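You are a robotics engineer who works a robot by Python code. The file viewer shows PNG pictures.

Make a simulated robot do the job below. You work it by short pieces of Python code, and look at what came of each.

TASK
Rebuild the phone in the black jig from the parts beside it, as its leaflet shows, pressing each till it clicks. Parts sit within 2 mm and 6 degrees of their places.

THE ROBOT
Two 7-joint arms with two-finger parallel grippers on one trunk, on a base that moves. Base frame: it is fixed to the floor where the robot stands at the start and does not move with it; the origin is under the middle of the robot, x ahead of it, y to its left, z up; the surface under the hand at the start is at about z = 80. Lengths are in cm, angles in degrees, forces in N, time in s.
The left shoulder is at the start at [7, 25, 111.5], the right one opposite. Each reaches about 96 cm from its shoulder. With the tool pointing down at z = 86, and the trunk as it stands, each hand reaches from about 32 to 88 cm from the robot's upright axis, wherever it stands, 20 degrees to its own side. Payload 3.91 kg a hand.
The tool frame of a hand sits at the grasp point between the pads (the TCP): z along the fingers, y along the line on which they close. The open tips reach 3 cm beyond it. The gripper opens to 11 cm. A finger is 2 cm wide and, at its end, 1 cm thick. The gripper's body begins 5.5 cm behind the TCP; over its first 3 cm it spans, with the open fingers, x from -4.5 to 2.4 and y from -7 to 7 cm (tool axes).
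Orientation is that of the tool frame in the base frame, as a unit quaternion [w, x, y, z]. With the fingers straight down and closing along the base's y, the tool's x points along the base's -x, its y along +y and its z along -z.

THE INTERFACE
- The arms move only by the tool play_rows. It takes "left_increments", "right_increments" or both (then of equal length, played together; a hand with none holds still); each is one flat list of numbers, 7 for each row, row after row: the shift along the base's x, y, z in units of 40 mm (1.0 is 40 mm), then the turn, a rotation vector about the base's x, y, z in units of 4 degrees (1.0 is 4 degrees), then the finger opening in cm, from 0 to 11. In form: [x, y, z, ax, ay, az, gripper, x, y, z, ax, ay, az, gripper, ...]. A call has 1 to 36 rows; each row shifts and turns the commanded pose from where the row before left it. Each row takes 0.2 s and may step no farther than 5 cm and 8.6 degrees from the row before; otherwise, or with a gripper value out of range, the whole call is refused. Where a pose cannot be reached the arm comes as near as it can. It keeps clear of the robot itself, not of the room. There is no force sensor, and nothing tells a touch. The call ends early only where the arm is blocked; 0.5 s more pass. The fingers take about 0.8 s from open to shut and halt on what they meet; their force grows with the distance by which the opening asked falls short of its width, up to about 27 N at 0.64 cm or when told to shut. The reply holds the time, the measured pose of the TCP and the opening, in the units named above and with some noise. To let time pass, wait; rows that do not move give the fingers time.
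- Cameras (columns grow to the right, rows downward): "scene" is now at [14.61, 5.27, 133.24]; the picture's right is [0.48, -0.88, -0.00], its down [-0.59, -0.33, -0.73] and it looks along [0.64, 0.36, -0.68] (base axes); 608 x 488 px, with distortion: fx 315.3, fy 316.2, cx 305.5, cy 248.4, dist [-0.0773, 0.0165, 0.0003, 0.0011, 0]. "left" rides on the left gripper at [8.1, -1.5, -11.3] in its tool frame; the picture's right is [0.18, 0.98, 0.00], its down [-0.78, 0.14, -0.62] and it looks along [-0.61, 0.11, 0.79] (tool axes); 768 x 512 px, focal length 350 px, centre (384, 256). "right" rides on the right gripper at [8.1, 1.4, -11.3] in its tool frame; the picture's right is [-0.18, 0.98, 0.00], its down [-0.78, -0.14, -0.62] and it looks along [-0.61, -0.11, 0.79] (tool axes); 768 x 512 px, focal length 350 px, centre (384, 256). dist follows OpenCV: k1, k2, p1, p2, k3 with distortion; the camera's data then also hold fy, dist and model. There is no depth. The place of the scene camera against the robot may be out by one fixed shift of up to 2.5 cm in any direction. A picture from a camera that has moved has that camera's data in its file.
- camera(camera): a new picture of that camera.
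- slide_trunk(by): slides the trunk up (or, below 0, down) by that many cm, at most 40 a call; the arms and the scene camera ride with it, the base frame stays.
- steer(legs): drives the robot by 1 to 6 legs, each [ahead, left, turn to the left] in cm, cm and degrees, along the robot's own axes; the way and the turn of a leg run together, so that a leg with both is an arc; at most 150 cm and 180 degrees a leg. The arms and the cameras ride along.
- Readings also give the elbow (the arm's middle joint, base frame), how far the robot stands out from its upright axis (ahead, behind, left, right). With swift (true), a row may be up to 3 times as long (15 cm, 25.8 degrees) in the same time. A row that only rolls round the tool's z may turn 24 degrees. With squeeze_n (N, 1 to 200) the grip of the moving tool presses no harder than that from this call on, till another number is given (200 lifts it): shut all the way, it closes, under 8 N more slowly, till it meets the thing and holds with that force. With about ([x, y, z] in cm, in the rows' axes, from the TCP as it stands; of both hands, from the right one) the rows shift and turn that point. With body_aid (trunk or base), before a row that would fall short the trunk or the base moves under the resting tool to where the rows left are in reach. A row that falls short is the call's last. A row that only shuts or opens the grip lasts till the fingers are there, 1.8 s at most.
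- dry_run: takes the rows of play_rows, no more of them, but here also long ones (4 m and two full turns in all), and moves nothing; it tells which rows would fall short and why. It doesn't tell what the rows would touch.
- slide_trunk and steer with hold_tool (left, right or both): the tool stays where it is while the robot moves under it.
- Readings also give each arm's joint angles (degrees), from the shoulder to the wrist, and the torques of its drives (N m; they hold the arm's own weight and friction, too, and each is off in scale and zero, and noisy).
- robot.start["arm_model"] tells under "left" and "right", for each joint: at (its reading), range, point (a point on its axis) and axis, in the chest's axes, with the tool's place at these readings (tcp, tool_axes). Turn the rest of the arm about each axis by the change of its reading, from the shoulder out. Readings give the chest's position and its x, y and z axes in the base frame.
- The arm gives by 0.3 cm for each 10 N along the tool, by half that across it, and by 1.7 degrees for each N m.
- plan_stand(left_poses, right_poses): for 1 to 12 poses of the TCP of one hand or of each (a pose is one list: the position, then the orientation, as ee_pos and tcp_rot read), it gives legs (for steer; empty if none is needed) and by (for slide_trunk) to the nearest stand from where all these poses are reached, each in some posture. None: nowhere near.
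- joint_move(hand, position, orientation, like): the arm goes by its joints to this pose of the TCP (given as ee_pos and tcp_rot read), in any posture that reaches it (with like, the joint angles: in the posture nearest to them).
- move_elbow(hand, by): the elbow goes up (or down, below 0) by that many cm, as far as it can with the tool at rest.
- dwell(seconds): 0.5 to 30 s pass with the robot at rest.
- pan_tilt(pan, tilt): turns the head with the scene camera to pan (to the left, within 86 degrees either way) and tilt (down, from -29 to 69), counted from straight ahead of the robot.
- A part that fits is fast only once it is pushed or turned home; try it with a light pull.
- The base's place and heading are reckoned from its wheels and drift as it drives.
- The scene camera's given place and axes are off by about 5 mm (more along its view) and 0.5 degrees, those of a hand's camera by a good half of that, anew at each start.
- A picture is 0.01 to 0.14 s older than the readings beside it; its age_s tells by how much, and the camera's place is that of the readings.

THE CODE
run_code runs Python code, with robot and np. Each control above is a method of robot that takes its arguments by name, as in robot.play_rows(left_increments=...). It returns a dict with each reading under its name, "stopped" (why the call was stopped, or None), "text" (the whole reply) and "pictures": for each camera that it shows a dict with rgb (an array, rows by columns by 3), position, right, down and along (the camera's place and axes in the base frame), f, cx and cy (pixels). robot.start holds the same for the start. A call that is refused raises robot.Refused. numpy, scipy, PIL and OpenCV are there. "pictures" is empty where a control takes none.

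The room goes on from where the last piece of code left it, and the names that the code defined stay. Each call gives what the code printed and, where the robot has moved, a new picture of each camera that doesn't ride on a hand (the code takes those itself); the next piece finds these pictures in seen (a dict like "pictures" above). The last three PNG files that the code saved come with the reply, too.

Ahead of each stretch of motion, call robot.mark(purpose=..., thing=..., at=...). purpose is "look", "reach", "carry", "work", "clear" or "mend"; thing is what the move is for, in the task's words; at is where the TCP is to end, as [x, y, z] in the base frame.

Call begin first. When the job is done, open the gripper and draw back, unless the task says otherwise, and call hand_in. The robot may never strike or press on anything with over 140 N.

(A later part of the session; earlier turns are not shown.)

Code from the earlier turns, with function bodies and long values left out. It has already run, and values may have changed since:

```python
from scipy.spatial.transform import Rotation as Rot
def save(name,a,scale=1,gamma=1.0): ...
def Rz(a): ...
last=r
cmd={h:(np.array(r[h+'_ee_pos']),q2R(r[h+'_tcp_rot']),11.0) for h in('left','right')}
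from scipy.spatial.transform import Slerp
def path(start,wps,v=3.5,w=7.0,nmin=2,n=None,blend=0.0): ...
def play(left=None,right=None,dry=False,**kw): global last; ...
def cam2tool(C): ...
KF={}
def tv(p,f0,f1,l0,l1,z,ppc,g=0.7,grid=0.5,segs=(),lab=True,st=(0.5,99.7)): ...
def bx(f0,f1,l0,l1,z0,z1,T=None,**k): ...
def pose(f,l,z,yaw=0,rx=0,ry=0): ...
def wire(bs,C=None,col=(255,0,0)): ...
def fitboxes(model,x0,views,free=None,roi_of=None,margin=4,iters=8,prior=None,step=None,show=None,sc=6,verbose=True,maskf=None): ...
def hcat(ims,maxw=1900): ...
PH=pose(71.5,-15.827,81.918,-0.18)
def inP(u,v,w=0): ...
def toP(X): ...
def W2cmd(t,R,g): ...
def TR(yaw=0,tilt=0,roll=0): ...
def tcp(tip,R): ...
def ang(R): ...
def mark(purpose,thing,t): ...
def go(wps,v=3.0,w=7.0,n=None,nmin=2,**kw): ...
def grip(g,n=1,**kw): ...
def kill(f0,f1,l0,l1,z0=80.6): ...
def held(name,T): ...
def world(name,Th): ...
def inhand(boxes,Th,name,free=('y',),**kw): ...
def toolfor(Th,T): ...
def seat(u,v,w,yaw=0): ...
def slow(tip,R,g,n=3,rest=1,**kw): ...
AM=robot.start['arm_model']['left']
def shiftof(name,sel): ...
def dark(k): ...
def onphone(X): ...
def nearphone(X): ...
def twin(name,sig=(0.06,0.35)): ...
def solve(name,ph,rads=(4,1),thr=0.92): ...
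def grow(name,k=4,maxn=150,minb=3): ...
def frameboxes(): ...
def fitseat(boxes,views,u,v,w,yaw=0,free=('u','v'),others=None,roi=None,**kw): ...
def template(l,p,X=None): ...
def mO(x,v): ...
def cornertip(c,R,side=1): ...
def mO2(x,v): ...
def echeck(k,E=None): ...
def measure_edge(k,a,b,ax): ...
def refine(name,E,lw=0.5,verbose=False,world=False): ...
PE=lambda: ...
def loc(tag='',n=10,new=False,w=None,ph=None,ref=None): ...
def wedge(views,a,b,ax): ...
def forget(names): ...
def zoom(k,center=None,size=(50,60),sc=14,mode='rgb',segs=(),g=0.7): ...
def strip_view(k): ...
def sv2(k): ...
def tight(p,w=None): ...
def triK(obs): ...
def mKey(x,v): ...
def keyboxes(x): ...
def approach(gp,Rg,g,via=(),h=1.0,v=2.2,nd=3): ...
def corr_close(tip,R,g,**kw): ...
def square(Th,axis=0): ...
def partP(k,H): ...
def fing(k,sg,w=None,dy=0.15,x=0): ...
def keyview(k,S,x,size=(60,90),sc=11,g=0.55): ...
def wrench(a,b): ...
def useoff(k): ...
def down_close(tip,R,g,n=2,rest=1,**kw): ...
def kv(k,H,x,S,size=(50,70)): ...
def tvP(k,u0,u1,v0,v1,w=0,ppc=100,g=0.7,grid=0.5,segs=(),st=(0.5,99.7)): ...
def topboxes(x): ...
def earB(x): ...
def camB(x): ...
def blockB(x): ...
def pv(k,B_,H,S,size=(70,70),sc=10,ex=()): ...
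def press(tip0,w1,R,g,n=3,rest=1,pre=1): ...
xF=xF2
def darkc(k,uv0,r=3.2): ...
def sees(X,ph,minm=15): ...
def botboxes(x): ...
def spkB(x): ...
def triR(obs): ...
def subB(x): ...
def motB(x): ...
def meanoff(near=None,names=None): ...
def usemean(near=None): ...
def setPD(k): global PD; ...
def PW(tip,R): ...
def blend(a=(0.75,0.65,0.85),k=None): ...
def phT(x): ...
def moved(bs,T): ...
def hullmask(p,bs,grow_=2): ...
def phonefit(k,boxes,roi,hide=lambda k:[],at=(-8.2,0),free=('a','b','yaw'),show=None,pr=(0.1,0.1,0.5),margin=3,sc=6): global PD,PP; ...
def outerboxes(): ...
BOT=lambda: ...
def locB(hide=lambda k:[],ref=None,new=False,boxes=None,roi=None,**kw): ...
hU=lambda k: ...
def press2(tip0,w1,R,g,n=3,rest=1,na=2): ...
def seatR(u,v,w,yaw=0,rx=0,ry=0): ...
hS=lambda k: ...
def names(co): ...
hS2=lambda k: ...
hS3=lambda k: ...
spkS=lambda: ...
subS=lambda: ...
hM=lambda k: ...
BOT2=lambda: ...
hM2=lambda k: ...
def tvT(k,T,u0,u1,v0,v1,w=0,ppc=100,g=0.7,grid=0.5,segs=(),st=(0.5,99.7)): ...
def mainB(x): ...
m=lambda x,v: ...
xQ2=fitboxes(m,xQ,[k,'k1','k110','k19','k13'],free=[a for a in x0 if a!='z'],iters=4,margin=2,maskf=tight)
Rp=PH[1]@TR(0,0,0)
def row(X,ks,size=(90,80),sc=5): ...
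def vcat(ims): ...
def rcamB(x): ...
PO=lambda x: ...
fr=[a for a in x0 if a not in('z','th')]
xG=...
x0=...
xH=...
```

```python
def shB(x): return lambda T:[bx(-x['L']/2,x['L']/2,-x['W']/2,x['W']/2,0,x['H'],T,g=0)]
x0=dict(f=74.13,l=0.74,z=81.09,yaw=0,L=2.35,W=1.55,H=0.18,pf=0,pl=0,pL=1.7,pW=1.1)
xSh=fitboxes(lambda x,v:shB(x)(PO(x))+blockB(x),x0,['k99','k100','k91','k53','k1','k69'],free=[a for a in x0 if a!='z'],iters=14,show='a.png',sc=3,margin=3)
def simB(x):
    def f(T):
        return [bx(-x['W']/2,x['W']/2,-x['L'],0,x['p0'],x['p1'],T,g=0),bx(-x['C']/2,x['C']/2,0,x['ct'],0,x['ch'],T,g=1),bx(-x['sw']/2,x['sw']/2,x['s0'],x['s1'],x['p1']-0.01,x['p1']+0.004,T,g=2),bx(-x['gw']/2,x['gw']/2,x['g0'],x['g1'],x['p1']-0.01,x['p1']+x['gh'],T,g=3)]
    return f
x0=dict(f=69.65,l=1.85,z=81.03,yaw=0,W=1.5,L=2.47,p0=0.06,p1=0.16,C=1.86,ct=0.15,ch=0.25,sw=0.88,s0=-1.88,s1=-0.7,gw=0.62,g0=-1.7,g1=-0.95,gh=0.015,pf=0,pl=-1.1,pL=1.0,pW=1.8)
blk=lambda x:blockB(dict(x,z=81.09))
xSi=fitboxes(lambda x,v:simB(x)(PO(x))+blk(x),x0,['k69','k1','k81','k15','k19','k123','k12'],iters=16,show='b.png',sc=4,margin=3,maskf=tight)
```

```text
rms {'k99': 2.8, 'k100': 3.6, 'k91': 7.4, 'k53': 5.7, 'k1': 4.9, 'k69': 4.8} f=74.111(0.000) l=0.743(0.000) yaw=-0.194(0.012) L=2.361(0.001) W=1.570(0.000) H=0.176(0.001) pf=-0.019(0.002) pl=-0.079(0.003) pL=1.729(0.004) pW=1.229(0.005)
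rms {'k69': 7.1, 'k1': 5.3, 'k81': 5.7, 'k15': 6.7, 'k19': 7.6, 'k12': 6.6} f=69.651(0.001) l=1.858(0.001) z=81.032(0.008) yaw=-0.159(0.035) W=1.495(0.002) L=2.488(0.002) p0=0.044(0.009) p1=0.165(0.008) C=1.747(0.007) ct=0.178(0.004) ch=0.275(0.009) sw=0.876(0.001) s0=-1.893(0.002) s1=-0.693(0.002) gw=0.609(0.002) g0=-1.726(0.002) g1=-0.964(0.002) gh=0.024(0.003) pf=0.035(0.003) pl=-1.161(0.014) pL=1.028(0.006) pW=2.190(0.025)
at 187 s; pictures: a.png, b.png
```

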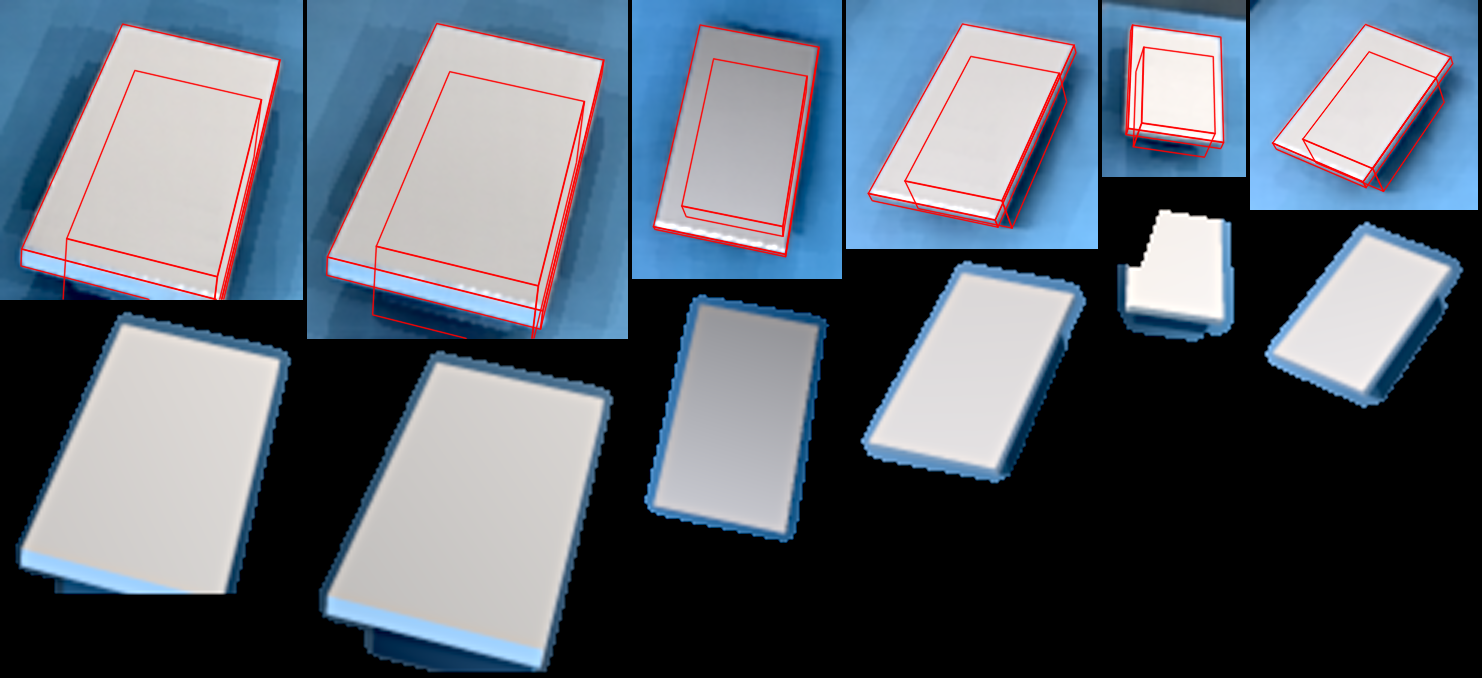

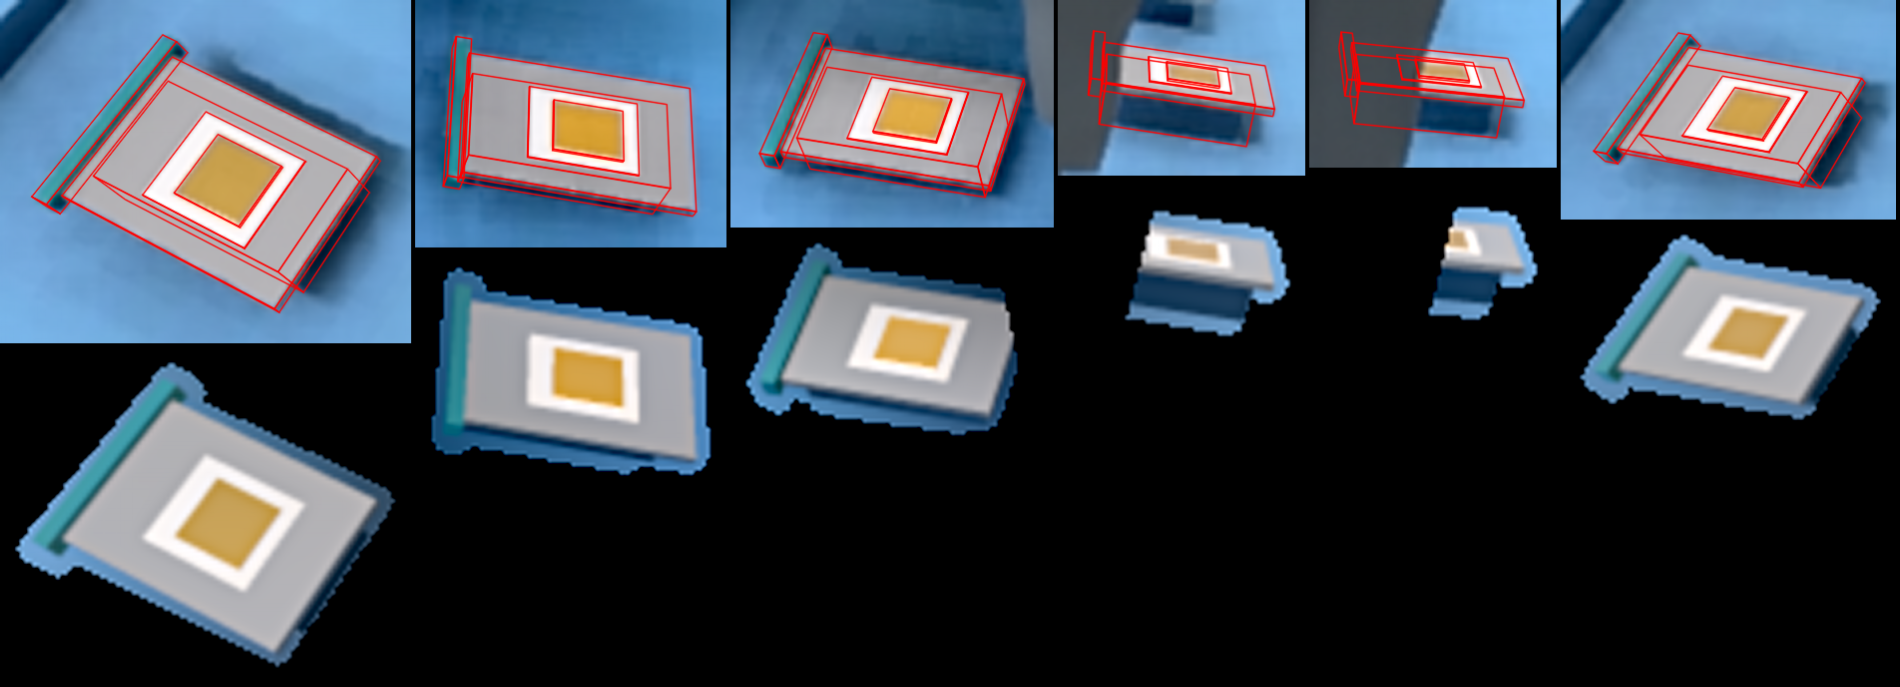

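```python
for kk in['k1','k69','k81','k91','k111','k121','k127']:
    p=KF[kk];t,R=cam2tool(p['C']);print(kk,t.round(1),ang(R).round(0),p['read']['left_joint angles'],p['read']['left_elbow'] if 'left_elbow' in p['read'] else '')
s_=sees(inP(4.3,3.9,0.3),True,8);print(sorted(s_,key=lambda a:-a[2][1])[:14])
s2=sees(inP(4.3,3.9,0.3),False,8);print(sorted(s2,key=lambda a:-a[2][1])[:24])
```

```text
k1 [69.7  5.  84.3] [-0.  0. -0.] [73.1, 43.5, -81.2, 111.9, 77.5, -91.4, 67.7] [33.6, 56.79, 102.81]
k69 [75.5 -4.2 83.5] [13.  0.  0.] [69.9, 26.9, -76.4, 96.1, 72.4, -95.7, 80.0] [42.38, 49.94, 99.59]
k81 [69.2 -3.4 83.9] [-0.  0. -0.] [69.0, 31.3, -77.5, 108.6, 73.0, -96.4, 74.6] [40.06, 52.04, 99.33]
k91 [78.9  0.7 84.1] [-0.  0. -0.] [71.3, 31.0, -75.9, 92.2, 73.8, -94.3, 58.9] [40.57, 52.16, 100.82]
k111 [66.2 -3.4 84.2] [0. 0. 0.] [70.8, 32.7, -80.3, 113.8, 74.7, -95.6, 79.7] [39.62, 52.56, 100.09]
k121 [60.9 10.  84.9] [4. 0. 0.] [74.6, 56.1, -86.1, 128.3, 77.4, -88.2, 76.8] [25.47, 60.25, 105.6]
k127 [ 74.1 -15.7  86.2] [ 0. -1.  0.] [79.8, 13.0, -85.9, 88.5, 80.9, -91.7, 76.1] [50.06, 43.4, 104.71]
[('M2p', 25.6, [-14.0, 16.0, 15.0]), ('k4p', 25.5, [-14.0, 15.0, 15.0]), ('k52p', 15.9, [-8.0, 7.0, 12.0]), ('k53p', 15.6, [-8.0, 7.0, 11.0]), ('M1p', 19.3, [-9.0, 6.0, 16.0]), ('k68p', 16.0, [-8.0, 5.0, 13.0]), ('k69p', 15.4, [-8.0, 5.0, 12.0]), ('k39p', 16.4, [-4.0, 1.0, 16.0]), ('k51p', 19.0, [-10.0, -2.0, 16.0]), ('k48p', 19.4, [-12.0, -5.0, 15.0]), ('k49p', 19.4, [-12.0, -5.0, 14.0]), ('k50p', 19.3, [-12.0, -5.0, 14.0]), ('k67p', 19.4, [-12.0, -5.0, 15.0]), ('k73p', 16.5, [-7.0, -5.0, 14.0])]
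[('M2', 25.6, [-14.0, 16.0, 15.0]), ('k1', 24.9, [-14.0, 16.0, 13.0]), ('k2', 24.9, [-14.0, 16.0, 13.0]), ('k3', 24.9, [-14.0, 16.0, 13.0]), ('k4', 25.5, [-14.0, 15.0, 15.0]), ('k14', 31.0, [-26.0, 15.0, 9.0]), ('k18', 30.8, [-26.0, 15.0, 9.0]), ('k17', 30.4, [-25.0, 14.0, 10.0]), ('k91', 18.0, [-5.0, 12.0, 13.0]), ('k92', 18.0, [-5.0, 12.0, 13.0]), ('k90', 18.2, [-4.0, 11.0, 14.0]), ('k52', 15.8, [-8.0, 7.0, 12.0]), ('k53', 15.5, [-8.0, 7.0, 11.0]), ('M1', 19.3, [-9.0, 6.0, 16.0]), ('k68', 16.0, [-8.0, 5.0, 13.0]), ('k69', 15.4, [-8.0, 5.0, 12.0]), ('k39', 16.4, [-4.0, 1.0, 16.0]), ('k51', 19.0, [-10.0, -2.0, 16.0]), ('k48', 19.4, [-12.0, -5.0, 15.0]), ('k49', 19.4, [-12.0, -5.0, 15.0]), ('k50', 19.3, [-12.0, -5.0, 14.0]), ('k67', 19.4, [-12.0, -5.0, 15.0]), ('k73', 16.5, [-7.0, -5.0, 14.0]), ('k74', 16.2, [-7.0, -5.0, 14.0])]
at 187 s; pictures: none, as the robot has not moved
```

```python
X=inP(4.3,3.9,0.2)
def zz(k_,X,size,sc,g=0.55,segs=()): return zoom(k_,center=np.array(X),size=size,sc=sc,g=g,segs=segs)
save('a.png',vcat([hcat([zz('k91',X,(110,110),8),zz('k53',X,(110,110),8)]),hcat([zz('k69',X,(110,110),8),zz('k1',X,(110,110),8)])]))
```

```text
at 187 s; pictures: a.png
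```

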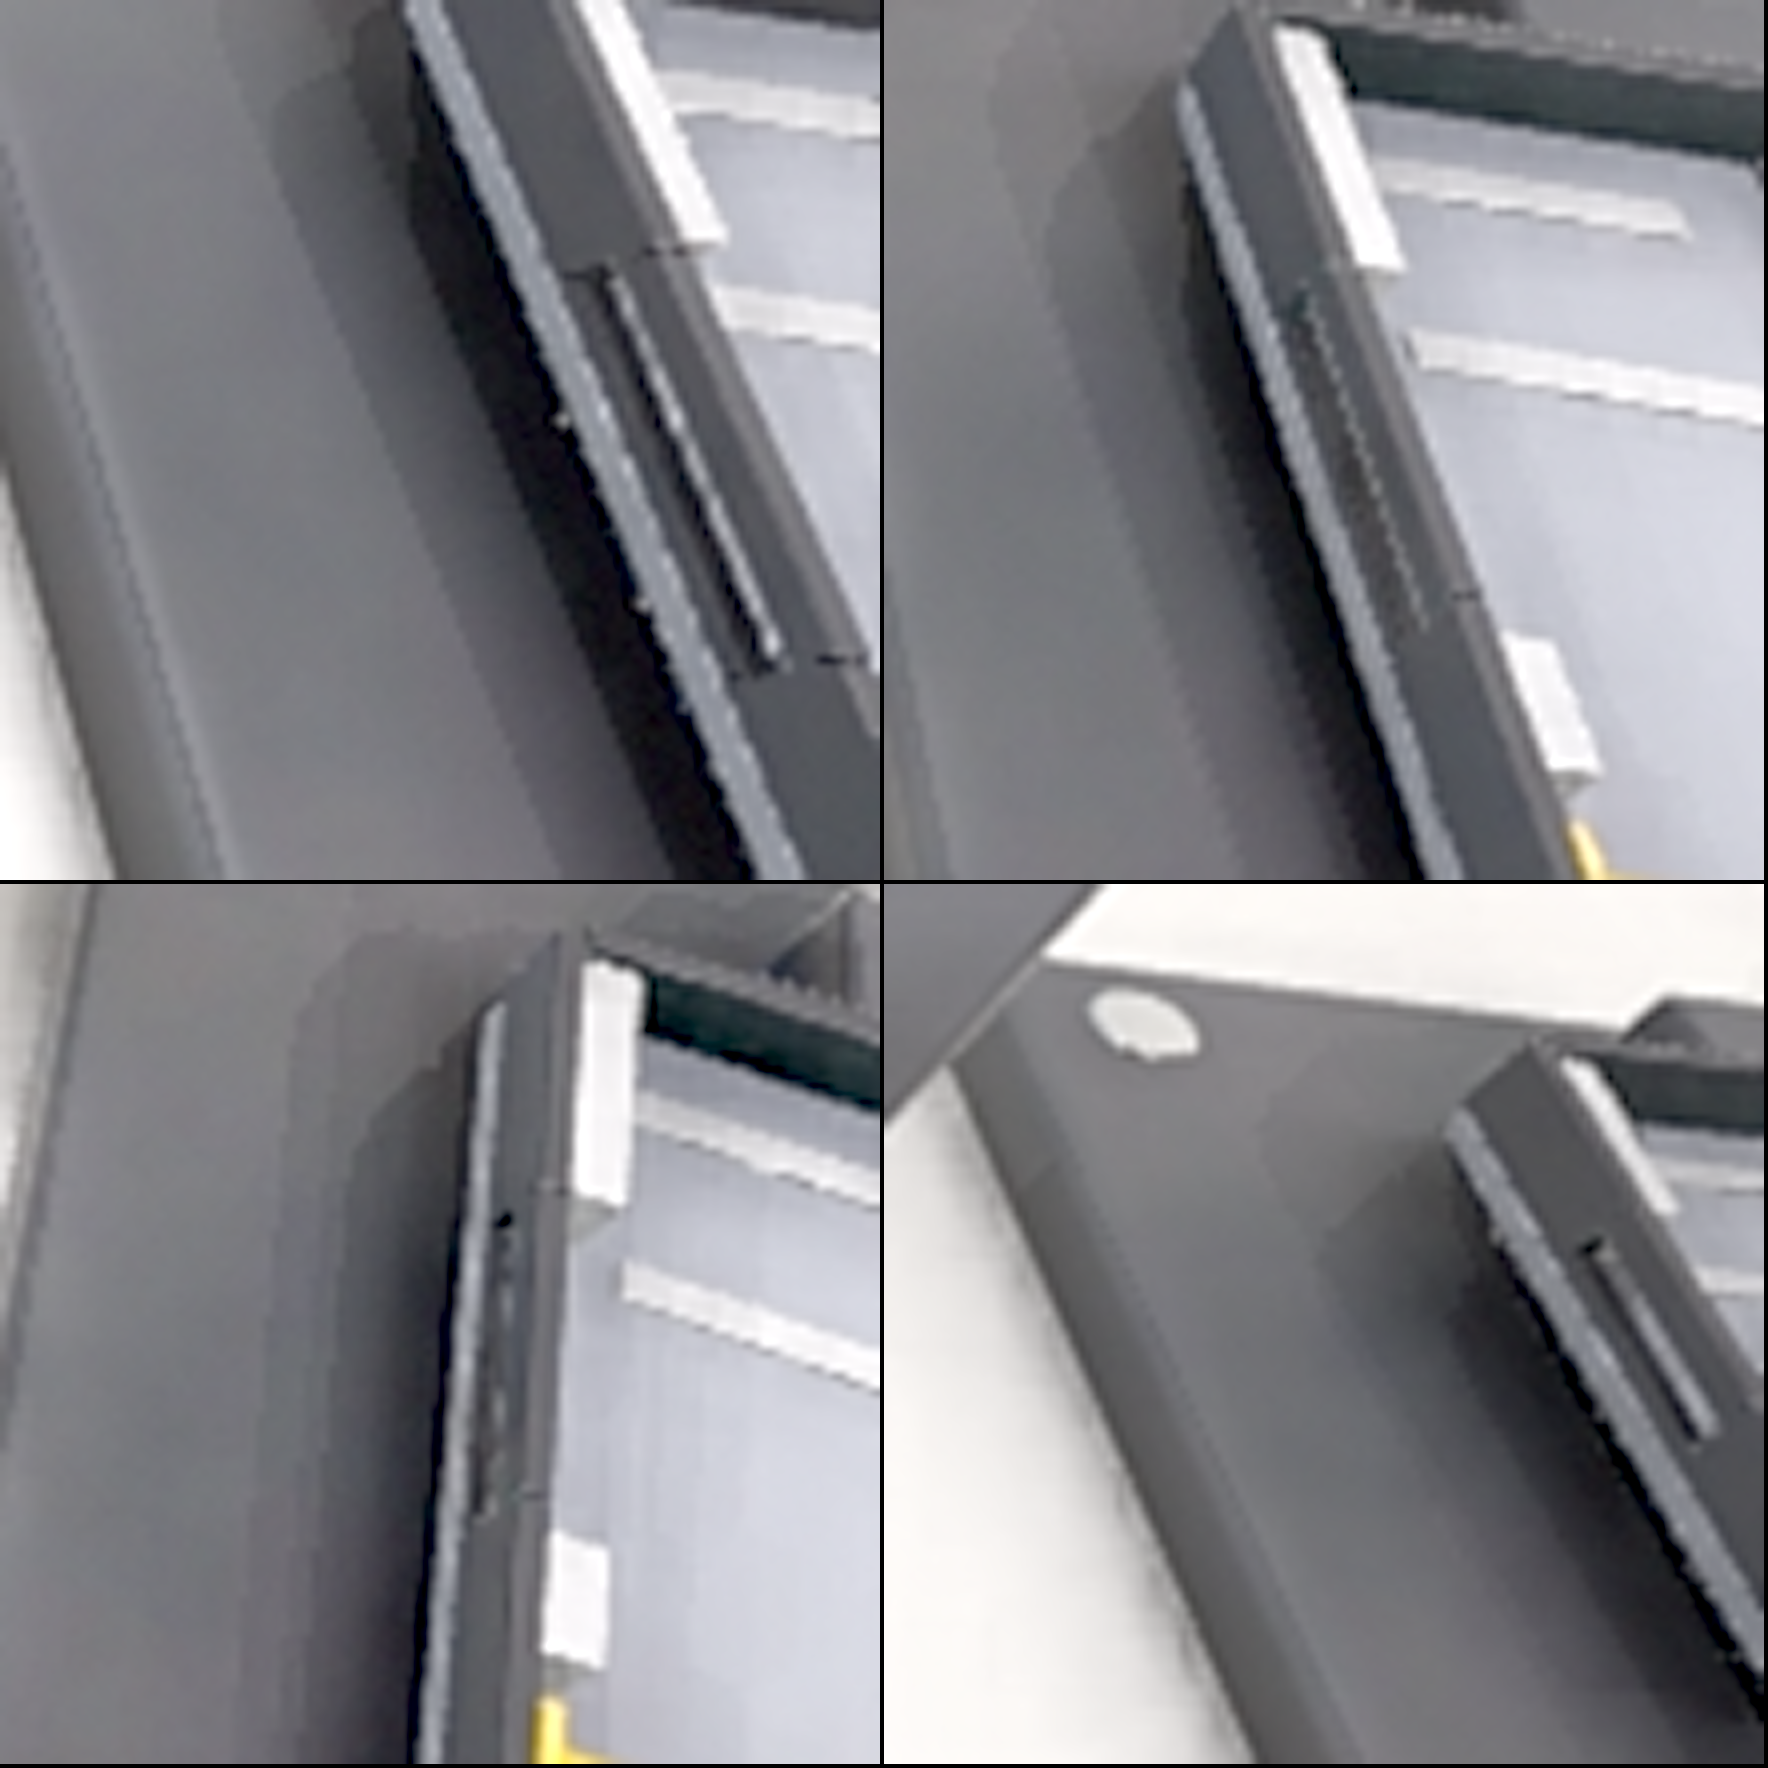

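```python
useoff('k127p')
R1=PH[1]@TR(-8);t1=inP(3.6,0.6,2.0)
mark('clear','main board',tcp(t1,R1))
c=cmd['left'];P0=W2cmd(tcp(inP(3.55,-0.17,0.8),Rp),Rp,0.1);P1=W2cmd(tcp(t1,R1),R1,2.2)
play(path(c,[P0],n=2)+path(P0,[P1],n=2))
k=loc(ph=True,new=False)
xs=fitseat(mainB(xQ2),[k],1.40,0.02,0.1,0,free=('u','v','w','yaw','rx','ry'),others=[],maskf=tight,show='b.png',sc=5,iters=10,margin=1)
```

```text
k129 t 188.2 n 389 chi 1.25 tip [ 75.075 -15.33   83.775] ypr [-8.97 -0.17  0.05] true-cmd [ 0.18  -0.405  0.193] vs prior [ 0.05  0.06 -0.04] w 2.19 F 
   phone: n 214 57 chi 0.98 tip in P [3.551 0.624 1.87 ] ypr [-8.17 -0.04  0.06] | frame shift [ 0.01  -0.066 -0.005] rot [ 0.01  0.13 -0.8 ] rise at tip -0.013
rms {'k129p': 9.1} u=1.397(0.003) v=0.031(0.003) w=0.101(0.006) yaw=-0.291(0.066) rx=-0.835(0.154) ry=-0.286(0.132)
at 188 s; pictures: scene, b.png
```

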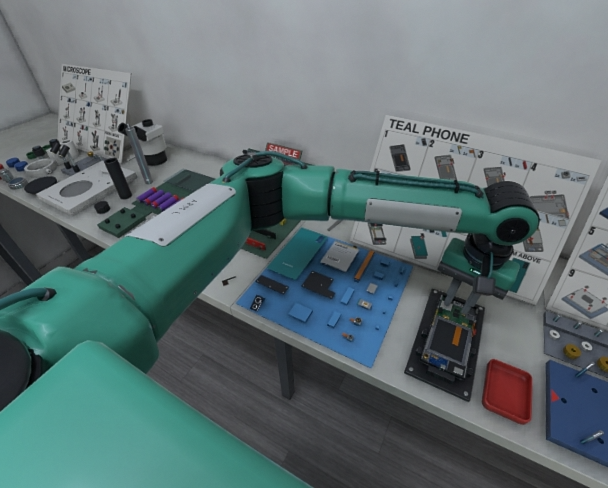

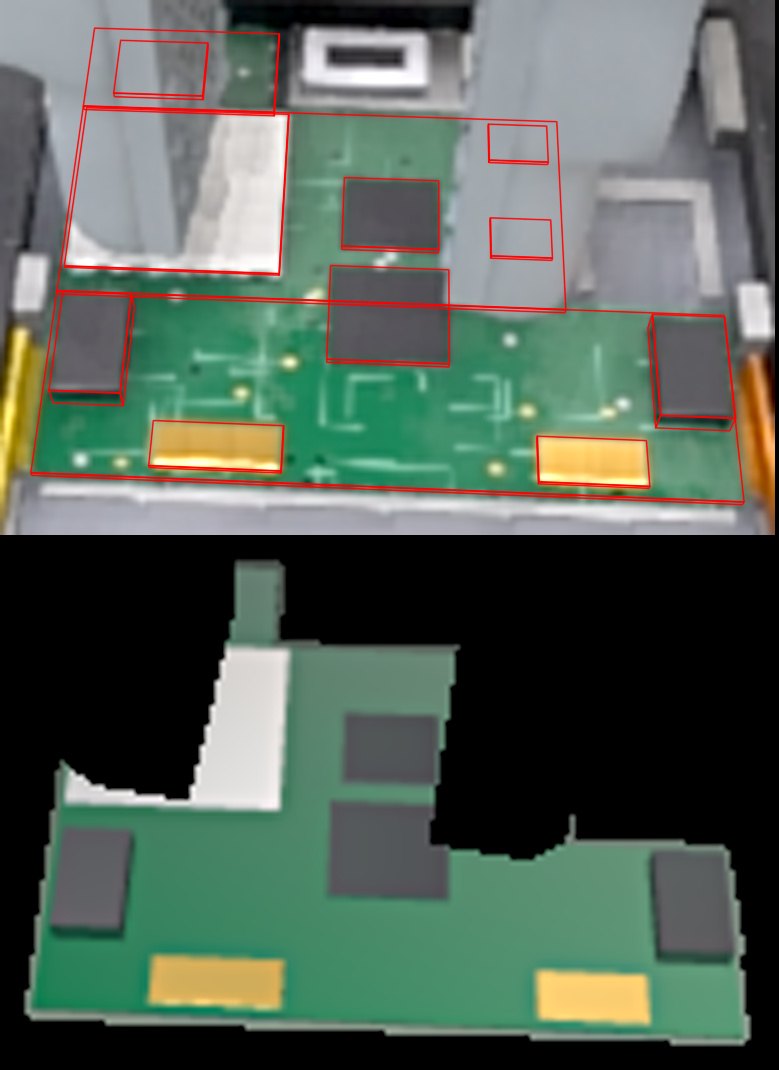

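```python
MB=seat(1.397,0.031,0.10,-0.29)
setPD('k129');TG=PO(xG);Rg=TR(-90+xG['yaw']);gG=TG[0]+TG[1]@[0,-0.25,0.21]
mark('reach','big rear camera',tcp(gG,Rg))
usemean(gG)
go([(np.array([72.5,-10,84.6]),TR(-35),2.2),(np.array([66,-1.0,83.6]),TR(-82),2.1),(gG+[0,0,1.0],Rg,2.1)],v=3.0,w=7.5)
k=loc(ph=False)
print(last['left_joint angles'])
save('a.png',KF[k]['rgb'][::-1,::-1],2,0.8)
save('b.png',zoom(k,center=TG[0],size=(100,100),sc=9,segs=wire(rcamB(xG)(TG),KF[k]['C'])))
```

```text
k130 t 191.3 n 51 chi 1.38 tip [6.5305e+01 6.1000e-02 8.2390e+01] ypr [-89.57   0.     0.13] true-cmd [ 0.319 -0.56   0.266] vs prior [ 0.08 -0.18  0.04] w 2.19 F 
[80.1, 38.9, -90.0, 117.8, 79.7, -88.0, -9.8]
at 191 s; pictures: scene, a.png, b.png
```

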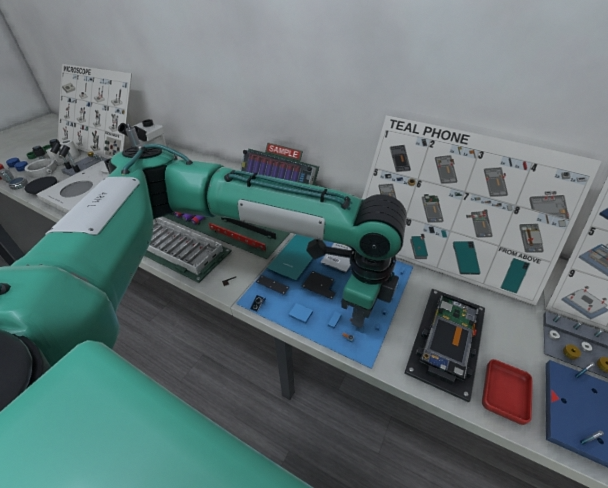

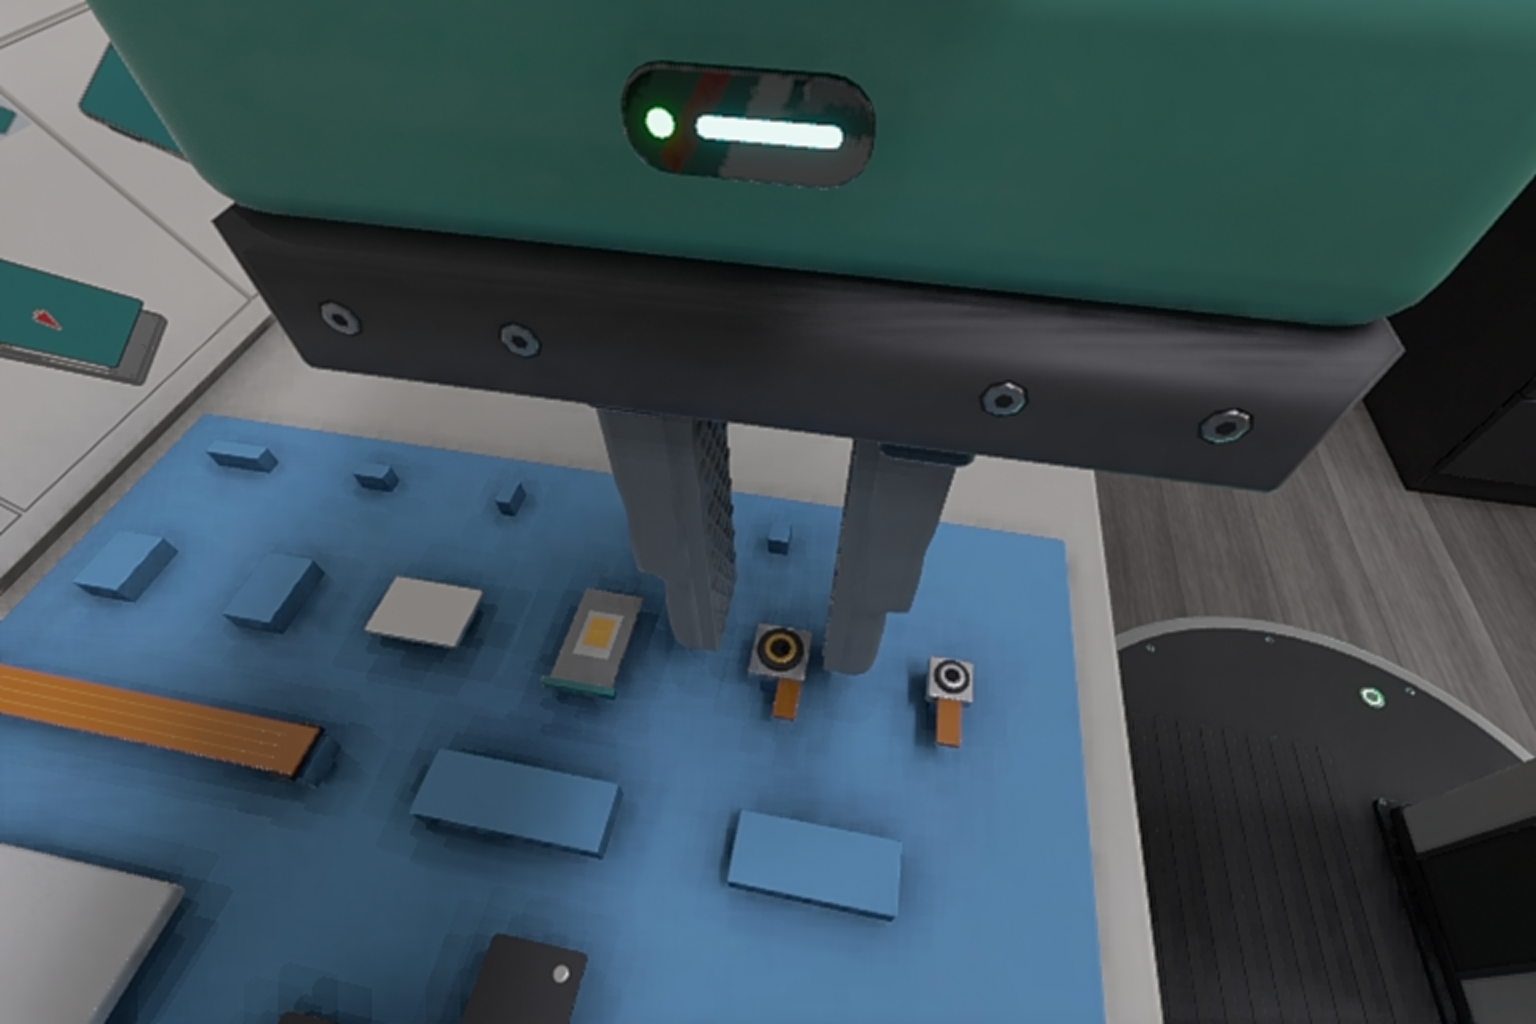

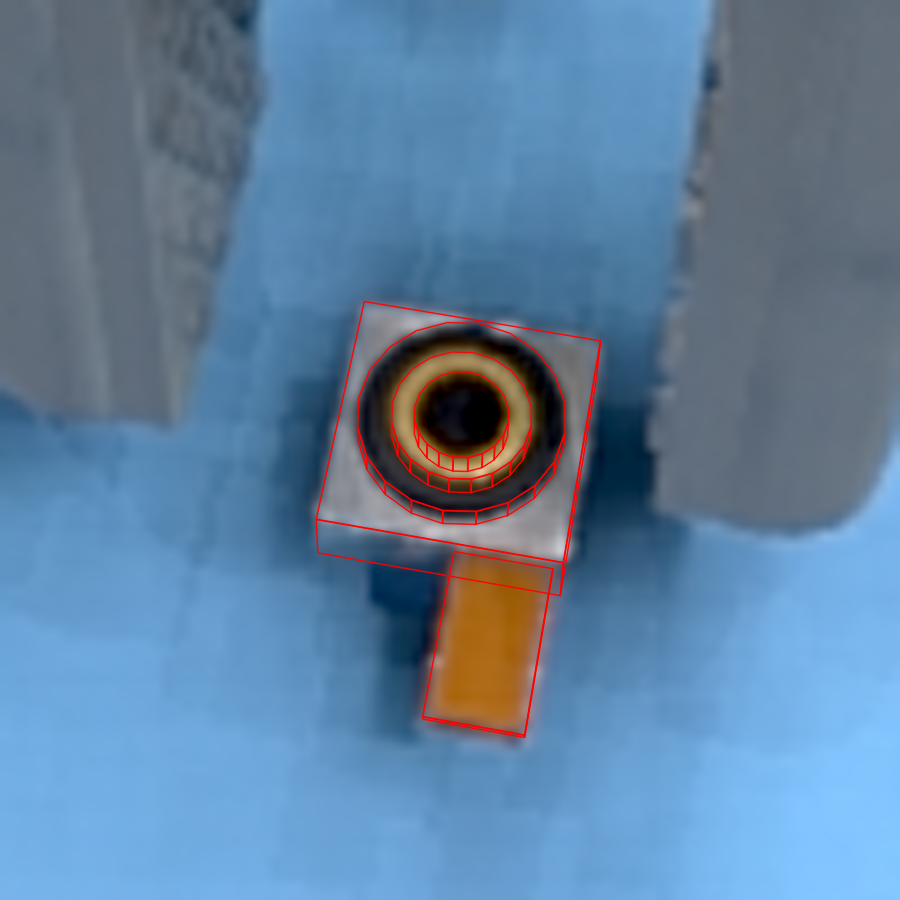

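```python
def refit(k,Bf,x,free=('f','l','yaw'),blk=True,**kw):
    xx=dict(x);xx.setdefault('rx',0);xx.setdefault('ry',0)
    return fitboxes(lambda y,v:Bf(x)(PO(y))+(blockB(dict(x,z=81.09)) if blk else []),xx,[k] if isinstance(k,str) else k,free=list(free),roi_of=lambda y,v:Bf(x)(PO(y)),maskf=tight,margin=kw.pop('margin',3),**kw)
for nm,Bf,x_ in(('big',rcamB,xG),('small',rcamB,xH),('shield',shB,xSh),('sim',simB,xSi)):
    y=refit('k130',Bf,x_,verbose=False);print(nm,[round(y[a]-x_[a],3) for a in('f','l','yaw')])
C_=KF['k130']['C'];grow('k130');KF['k130']['C']=C_
```

```text
big [-0.004, -0.0, -0.125]
small [-0.002, 0.009, -0.383]
shield [0.008, 0.017, 0.182]
sim [0.004, 0.005, 0.094]
   new landmarks 16 ['k123', 'k92', 'k99', 'k112'] 2899
at 191 s; pictures: none, as the robot has not moved
```

```python
blend();slow(gG+[0,0,0.02],Rg,1.9,n=3,rest=1)
k=loc(ph=False);p=KF[k]
y=refit(k,rcamB,xG,show='b.png',sc=8);T_=PO(y);print('tip in part',(T_[1].T@(p['tip']-T_[0])).round(3),ang(T_[1].T@p['R']).round(2))
```

```text
k131 t 192.2 n 60 chi 1.15 tip [65.138  0.123 81.339] ypr [-9.008e+01 -1.200e-01  3.000e-02] true-cmd [ 0.244 -0.513  0.272] vs prior [ 0.06 -0.17  0.07] w 1.91 F 
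rms {'k131': 9.1} f=65.182(0.002) l=0.324(0.003) yaw=0.140(0.218)
tip in part [-0.045 -0.2    0.249] [-9.022e+01 -1.200e-01  3.000e-02]
at 192 s; pictures: scene, b.png
```

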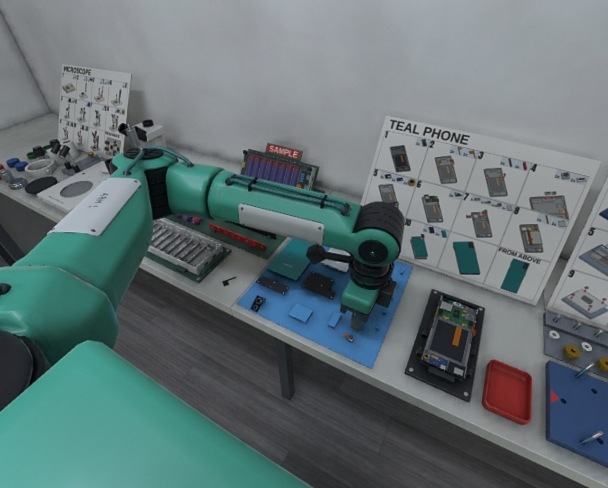

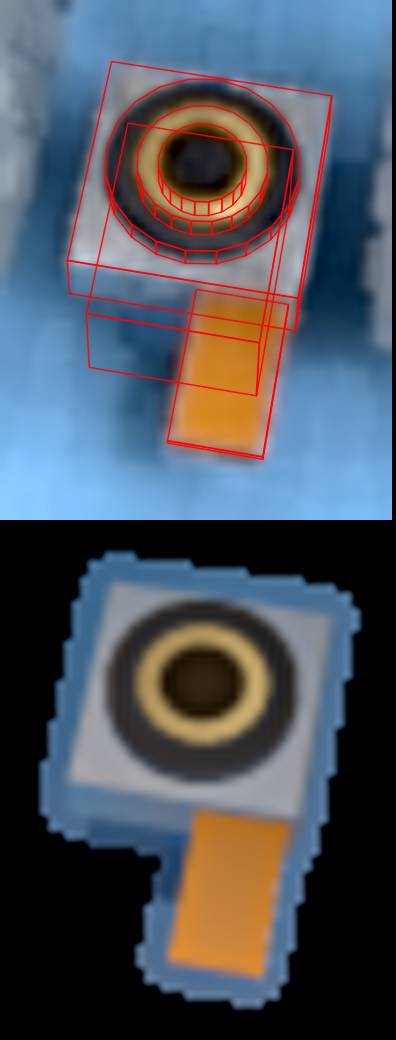

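```python
grip(0.7,squeeze_n=12)
k=loc(ph=False);p=KF[k]
y=refit(k,rcamB,xG,free=('f','l','z','yaw'),show='b.png',sc=8);T_=PO(y);print('tip in part',(T_[1].T@(p['tip']-T_[0])).round(3),ang(T_[1].T@p['R']).round(2))
y=refit(k,rcamB,xG,free=('f','l','yaw'));T_=PO(y);print('tip in part',(T_[1].T@(p['tip']-T_[0])).round(3),ang(T_[1].T@p['R']).round(2))
```

```text
k132 t 193.3 n 61 chi 1.19 tip [65.1    0.119 81.304] ypr [-90.06  -0.24  -0.11] true-cmd [ 0.213 -0.524  0.238] vs prior [-0.03 -0.2   0.04] w 1.22 F 
rms {'k132': 7.0} f=65.107(0.003) l=0.294(0.011) z=81.102(0.020) yaw=0.871(0.239)
tip in part [-0.009 -0.175  0.203] [-90.93  -0.24  -0.11]
rms {'k132': 7.0} f=65.107(0.003) l=0.287(0.003) yaw=0.882(0.234)
tip in part [-0.009 -0.168  0.214] [-90.94  -0.24  -0.11]
at 193 s; pictures: scene, b.png
```

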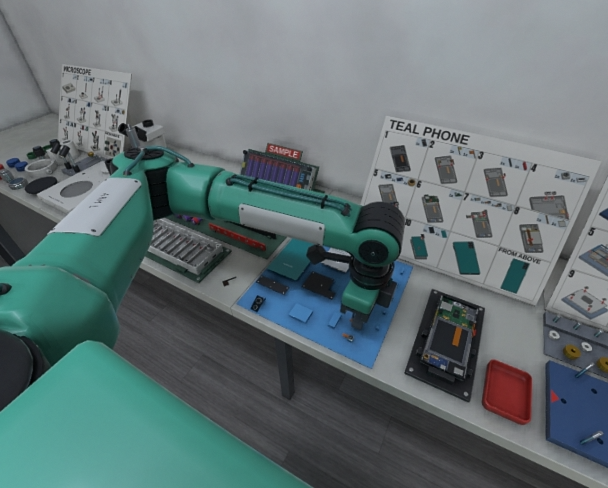

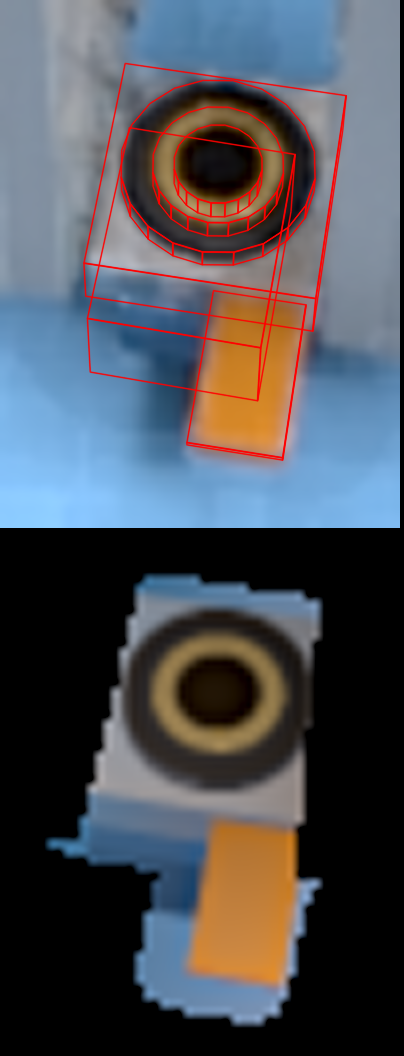

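```python
HG=held('k132',T_);print(HG[0].round(3))
kill(64.3,66.0,-0.6,2.1,81.0)
def carry(kf,tq,RQ,g,thing,up=2.6,lift=0.9,v=3.0,side=2.0,mean=True):
    t0=KF[kf]['tip'];R0=KF[kf]['R'];useoff(kf)
    P0=W2cmd(tcp(t0+[0,0,lift],R0),R0,g)
    if mean: usemean(tq)
    tw,Rw=PW(tq,RQ);mark('carry',thing,tcp(tw,Rw))
    d=(tw-t0)*[1,1,0];d/=np.linalg.norm(d);Rm=Slerp([0,1],Rot.from_matrix([R0,Rw]))
    Ra,Rb=Rm(0.1).as_matrix(),Rm(0.92).as_matrix()
    P1=W2cmd(tcp(t0+d*side+[0,0,up],Ra),Ra,g);P2=W2cmd(tcp(tw-d*side+[0,0,0.9],Rb),Rb,g);P3=W2cmd(tcp(tw,Rw),Rw,g)
    ps=path(cmd['left'],[P0],n=2)+path(P0,[P1,P2,P3],v=v)
    return play(ps+[ps[-1]])
SG=seat(5.38,-2.525,0.0)
tq,RQ=toolfor(square(HG,1),seat(5.38,-2.525,1.0));print(toP(tq),ang(RQ))
```

```text
[0.168 0.007 3.215]
[ 5.38       -2.69349708  1.21435476] [-90.18        -0.23807983   0.        ]
at 193 s; pictures: none, as the robot has not moved
```

```python
RQ=PH[1]@Rz(-0.4)@PH[1].T@RQ
carry('k132',tq,RQ,0.7,'big rear camera')
k=loc(ph=True)
HG2=inhand(rcamB(xG),HG,k,free=('x','y','z','yaw'),maskf=tight,show='b.png',sc=6,iters=8,margin=1)
print(partP(k,HG),partP(k,HG2))
xs=fitseat(mainB(xQ2),[k],1.397,0.031,0.1,-0.29,free=('u','v','w','yaw','rx','ry'),others=[],maskf=lambda p_:tight(p_)*hullmask(p_,rcamB(xG)(world(k,HG))),show='c.png',sc=5,iters=10,margin=1)
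save('a.png',KF[k]['rgb'][::-1,::-1][190:470,230:560],4,0.8)
```

```text
k133 t 196.3 n 18 chi 0.64 tip [ 76.806 -18.813  83.131] ypr [-9.149e+01 -3.600e-01 -1.000e-02] true-cmd [ 0.163 -0.58   0.205] vs prior [-0.04  0.06  0.04] w 1.21 F 
   phone: n 191 76 chi 1.27 tip in P [ 5.337 -2.802  1.225] ypr [-9.069e+01 -2.600e-01 -4.000e-02] | frame shift [ 0.019 -0.091 -0.01 ] rot [ 0.11 -0.03 -0.8 ] rise at tip -0.013
rms {'k133p': 5.9} x=-0.002(0.010) y=-0.000(0.003) z=-0.007(0.016) yaw=-0.906(0.224)
(array([ 5.345, -2.633,  1.011]), array([ 0.43, -0.07,  0.02])) (array([ 5.345, -2.635,  1.018]), array([ 1.34, -0.08,  0.02]))
rms {'k133p': 8.2} u=1.410(0.001) v=0.040(0.001) w=0.051(0.003) yaw=-0.252(0.019) rx=0.179(0.064) ry=-0.713(0.088)
at 196 s; pictures: scene, b.png, c.png, a.png
```

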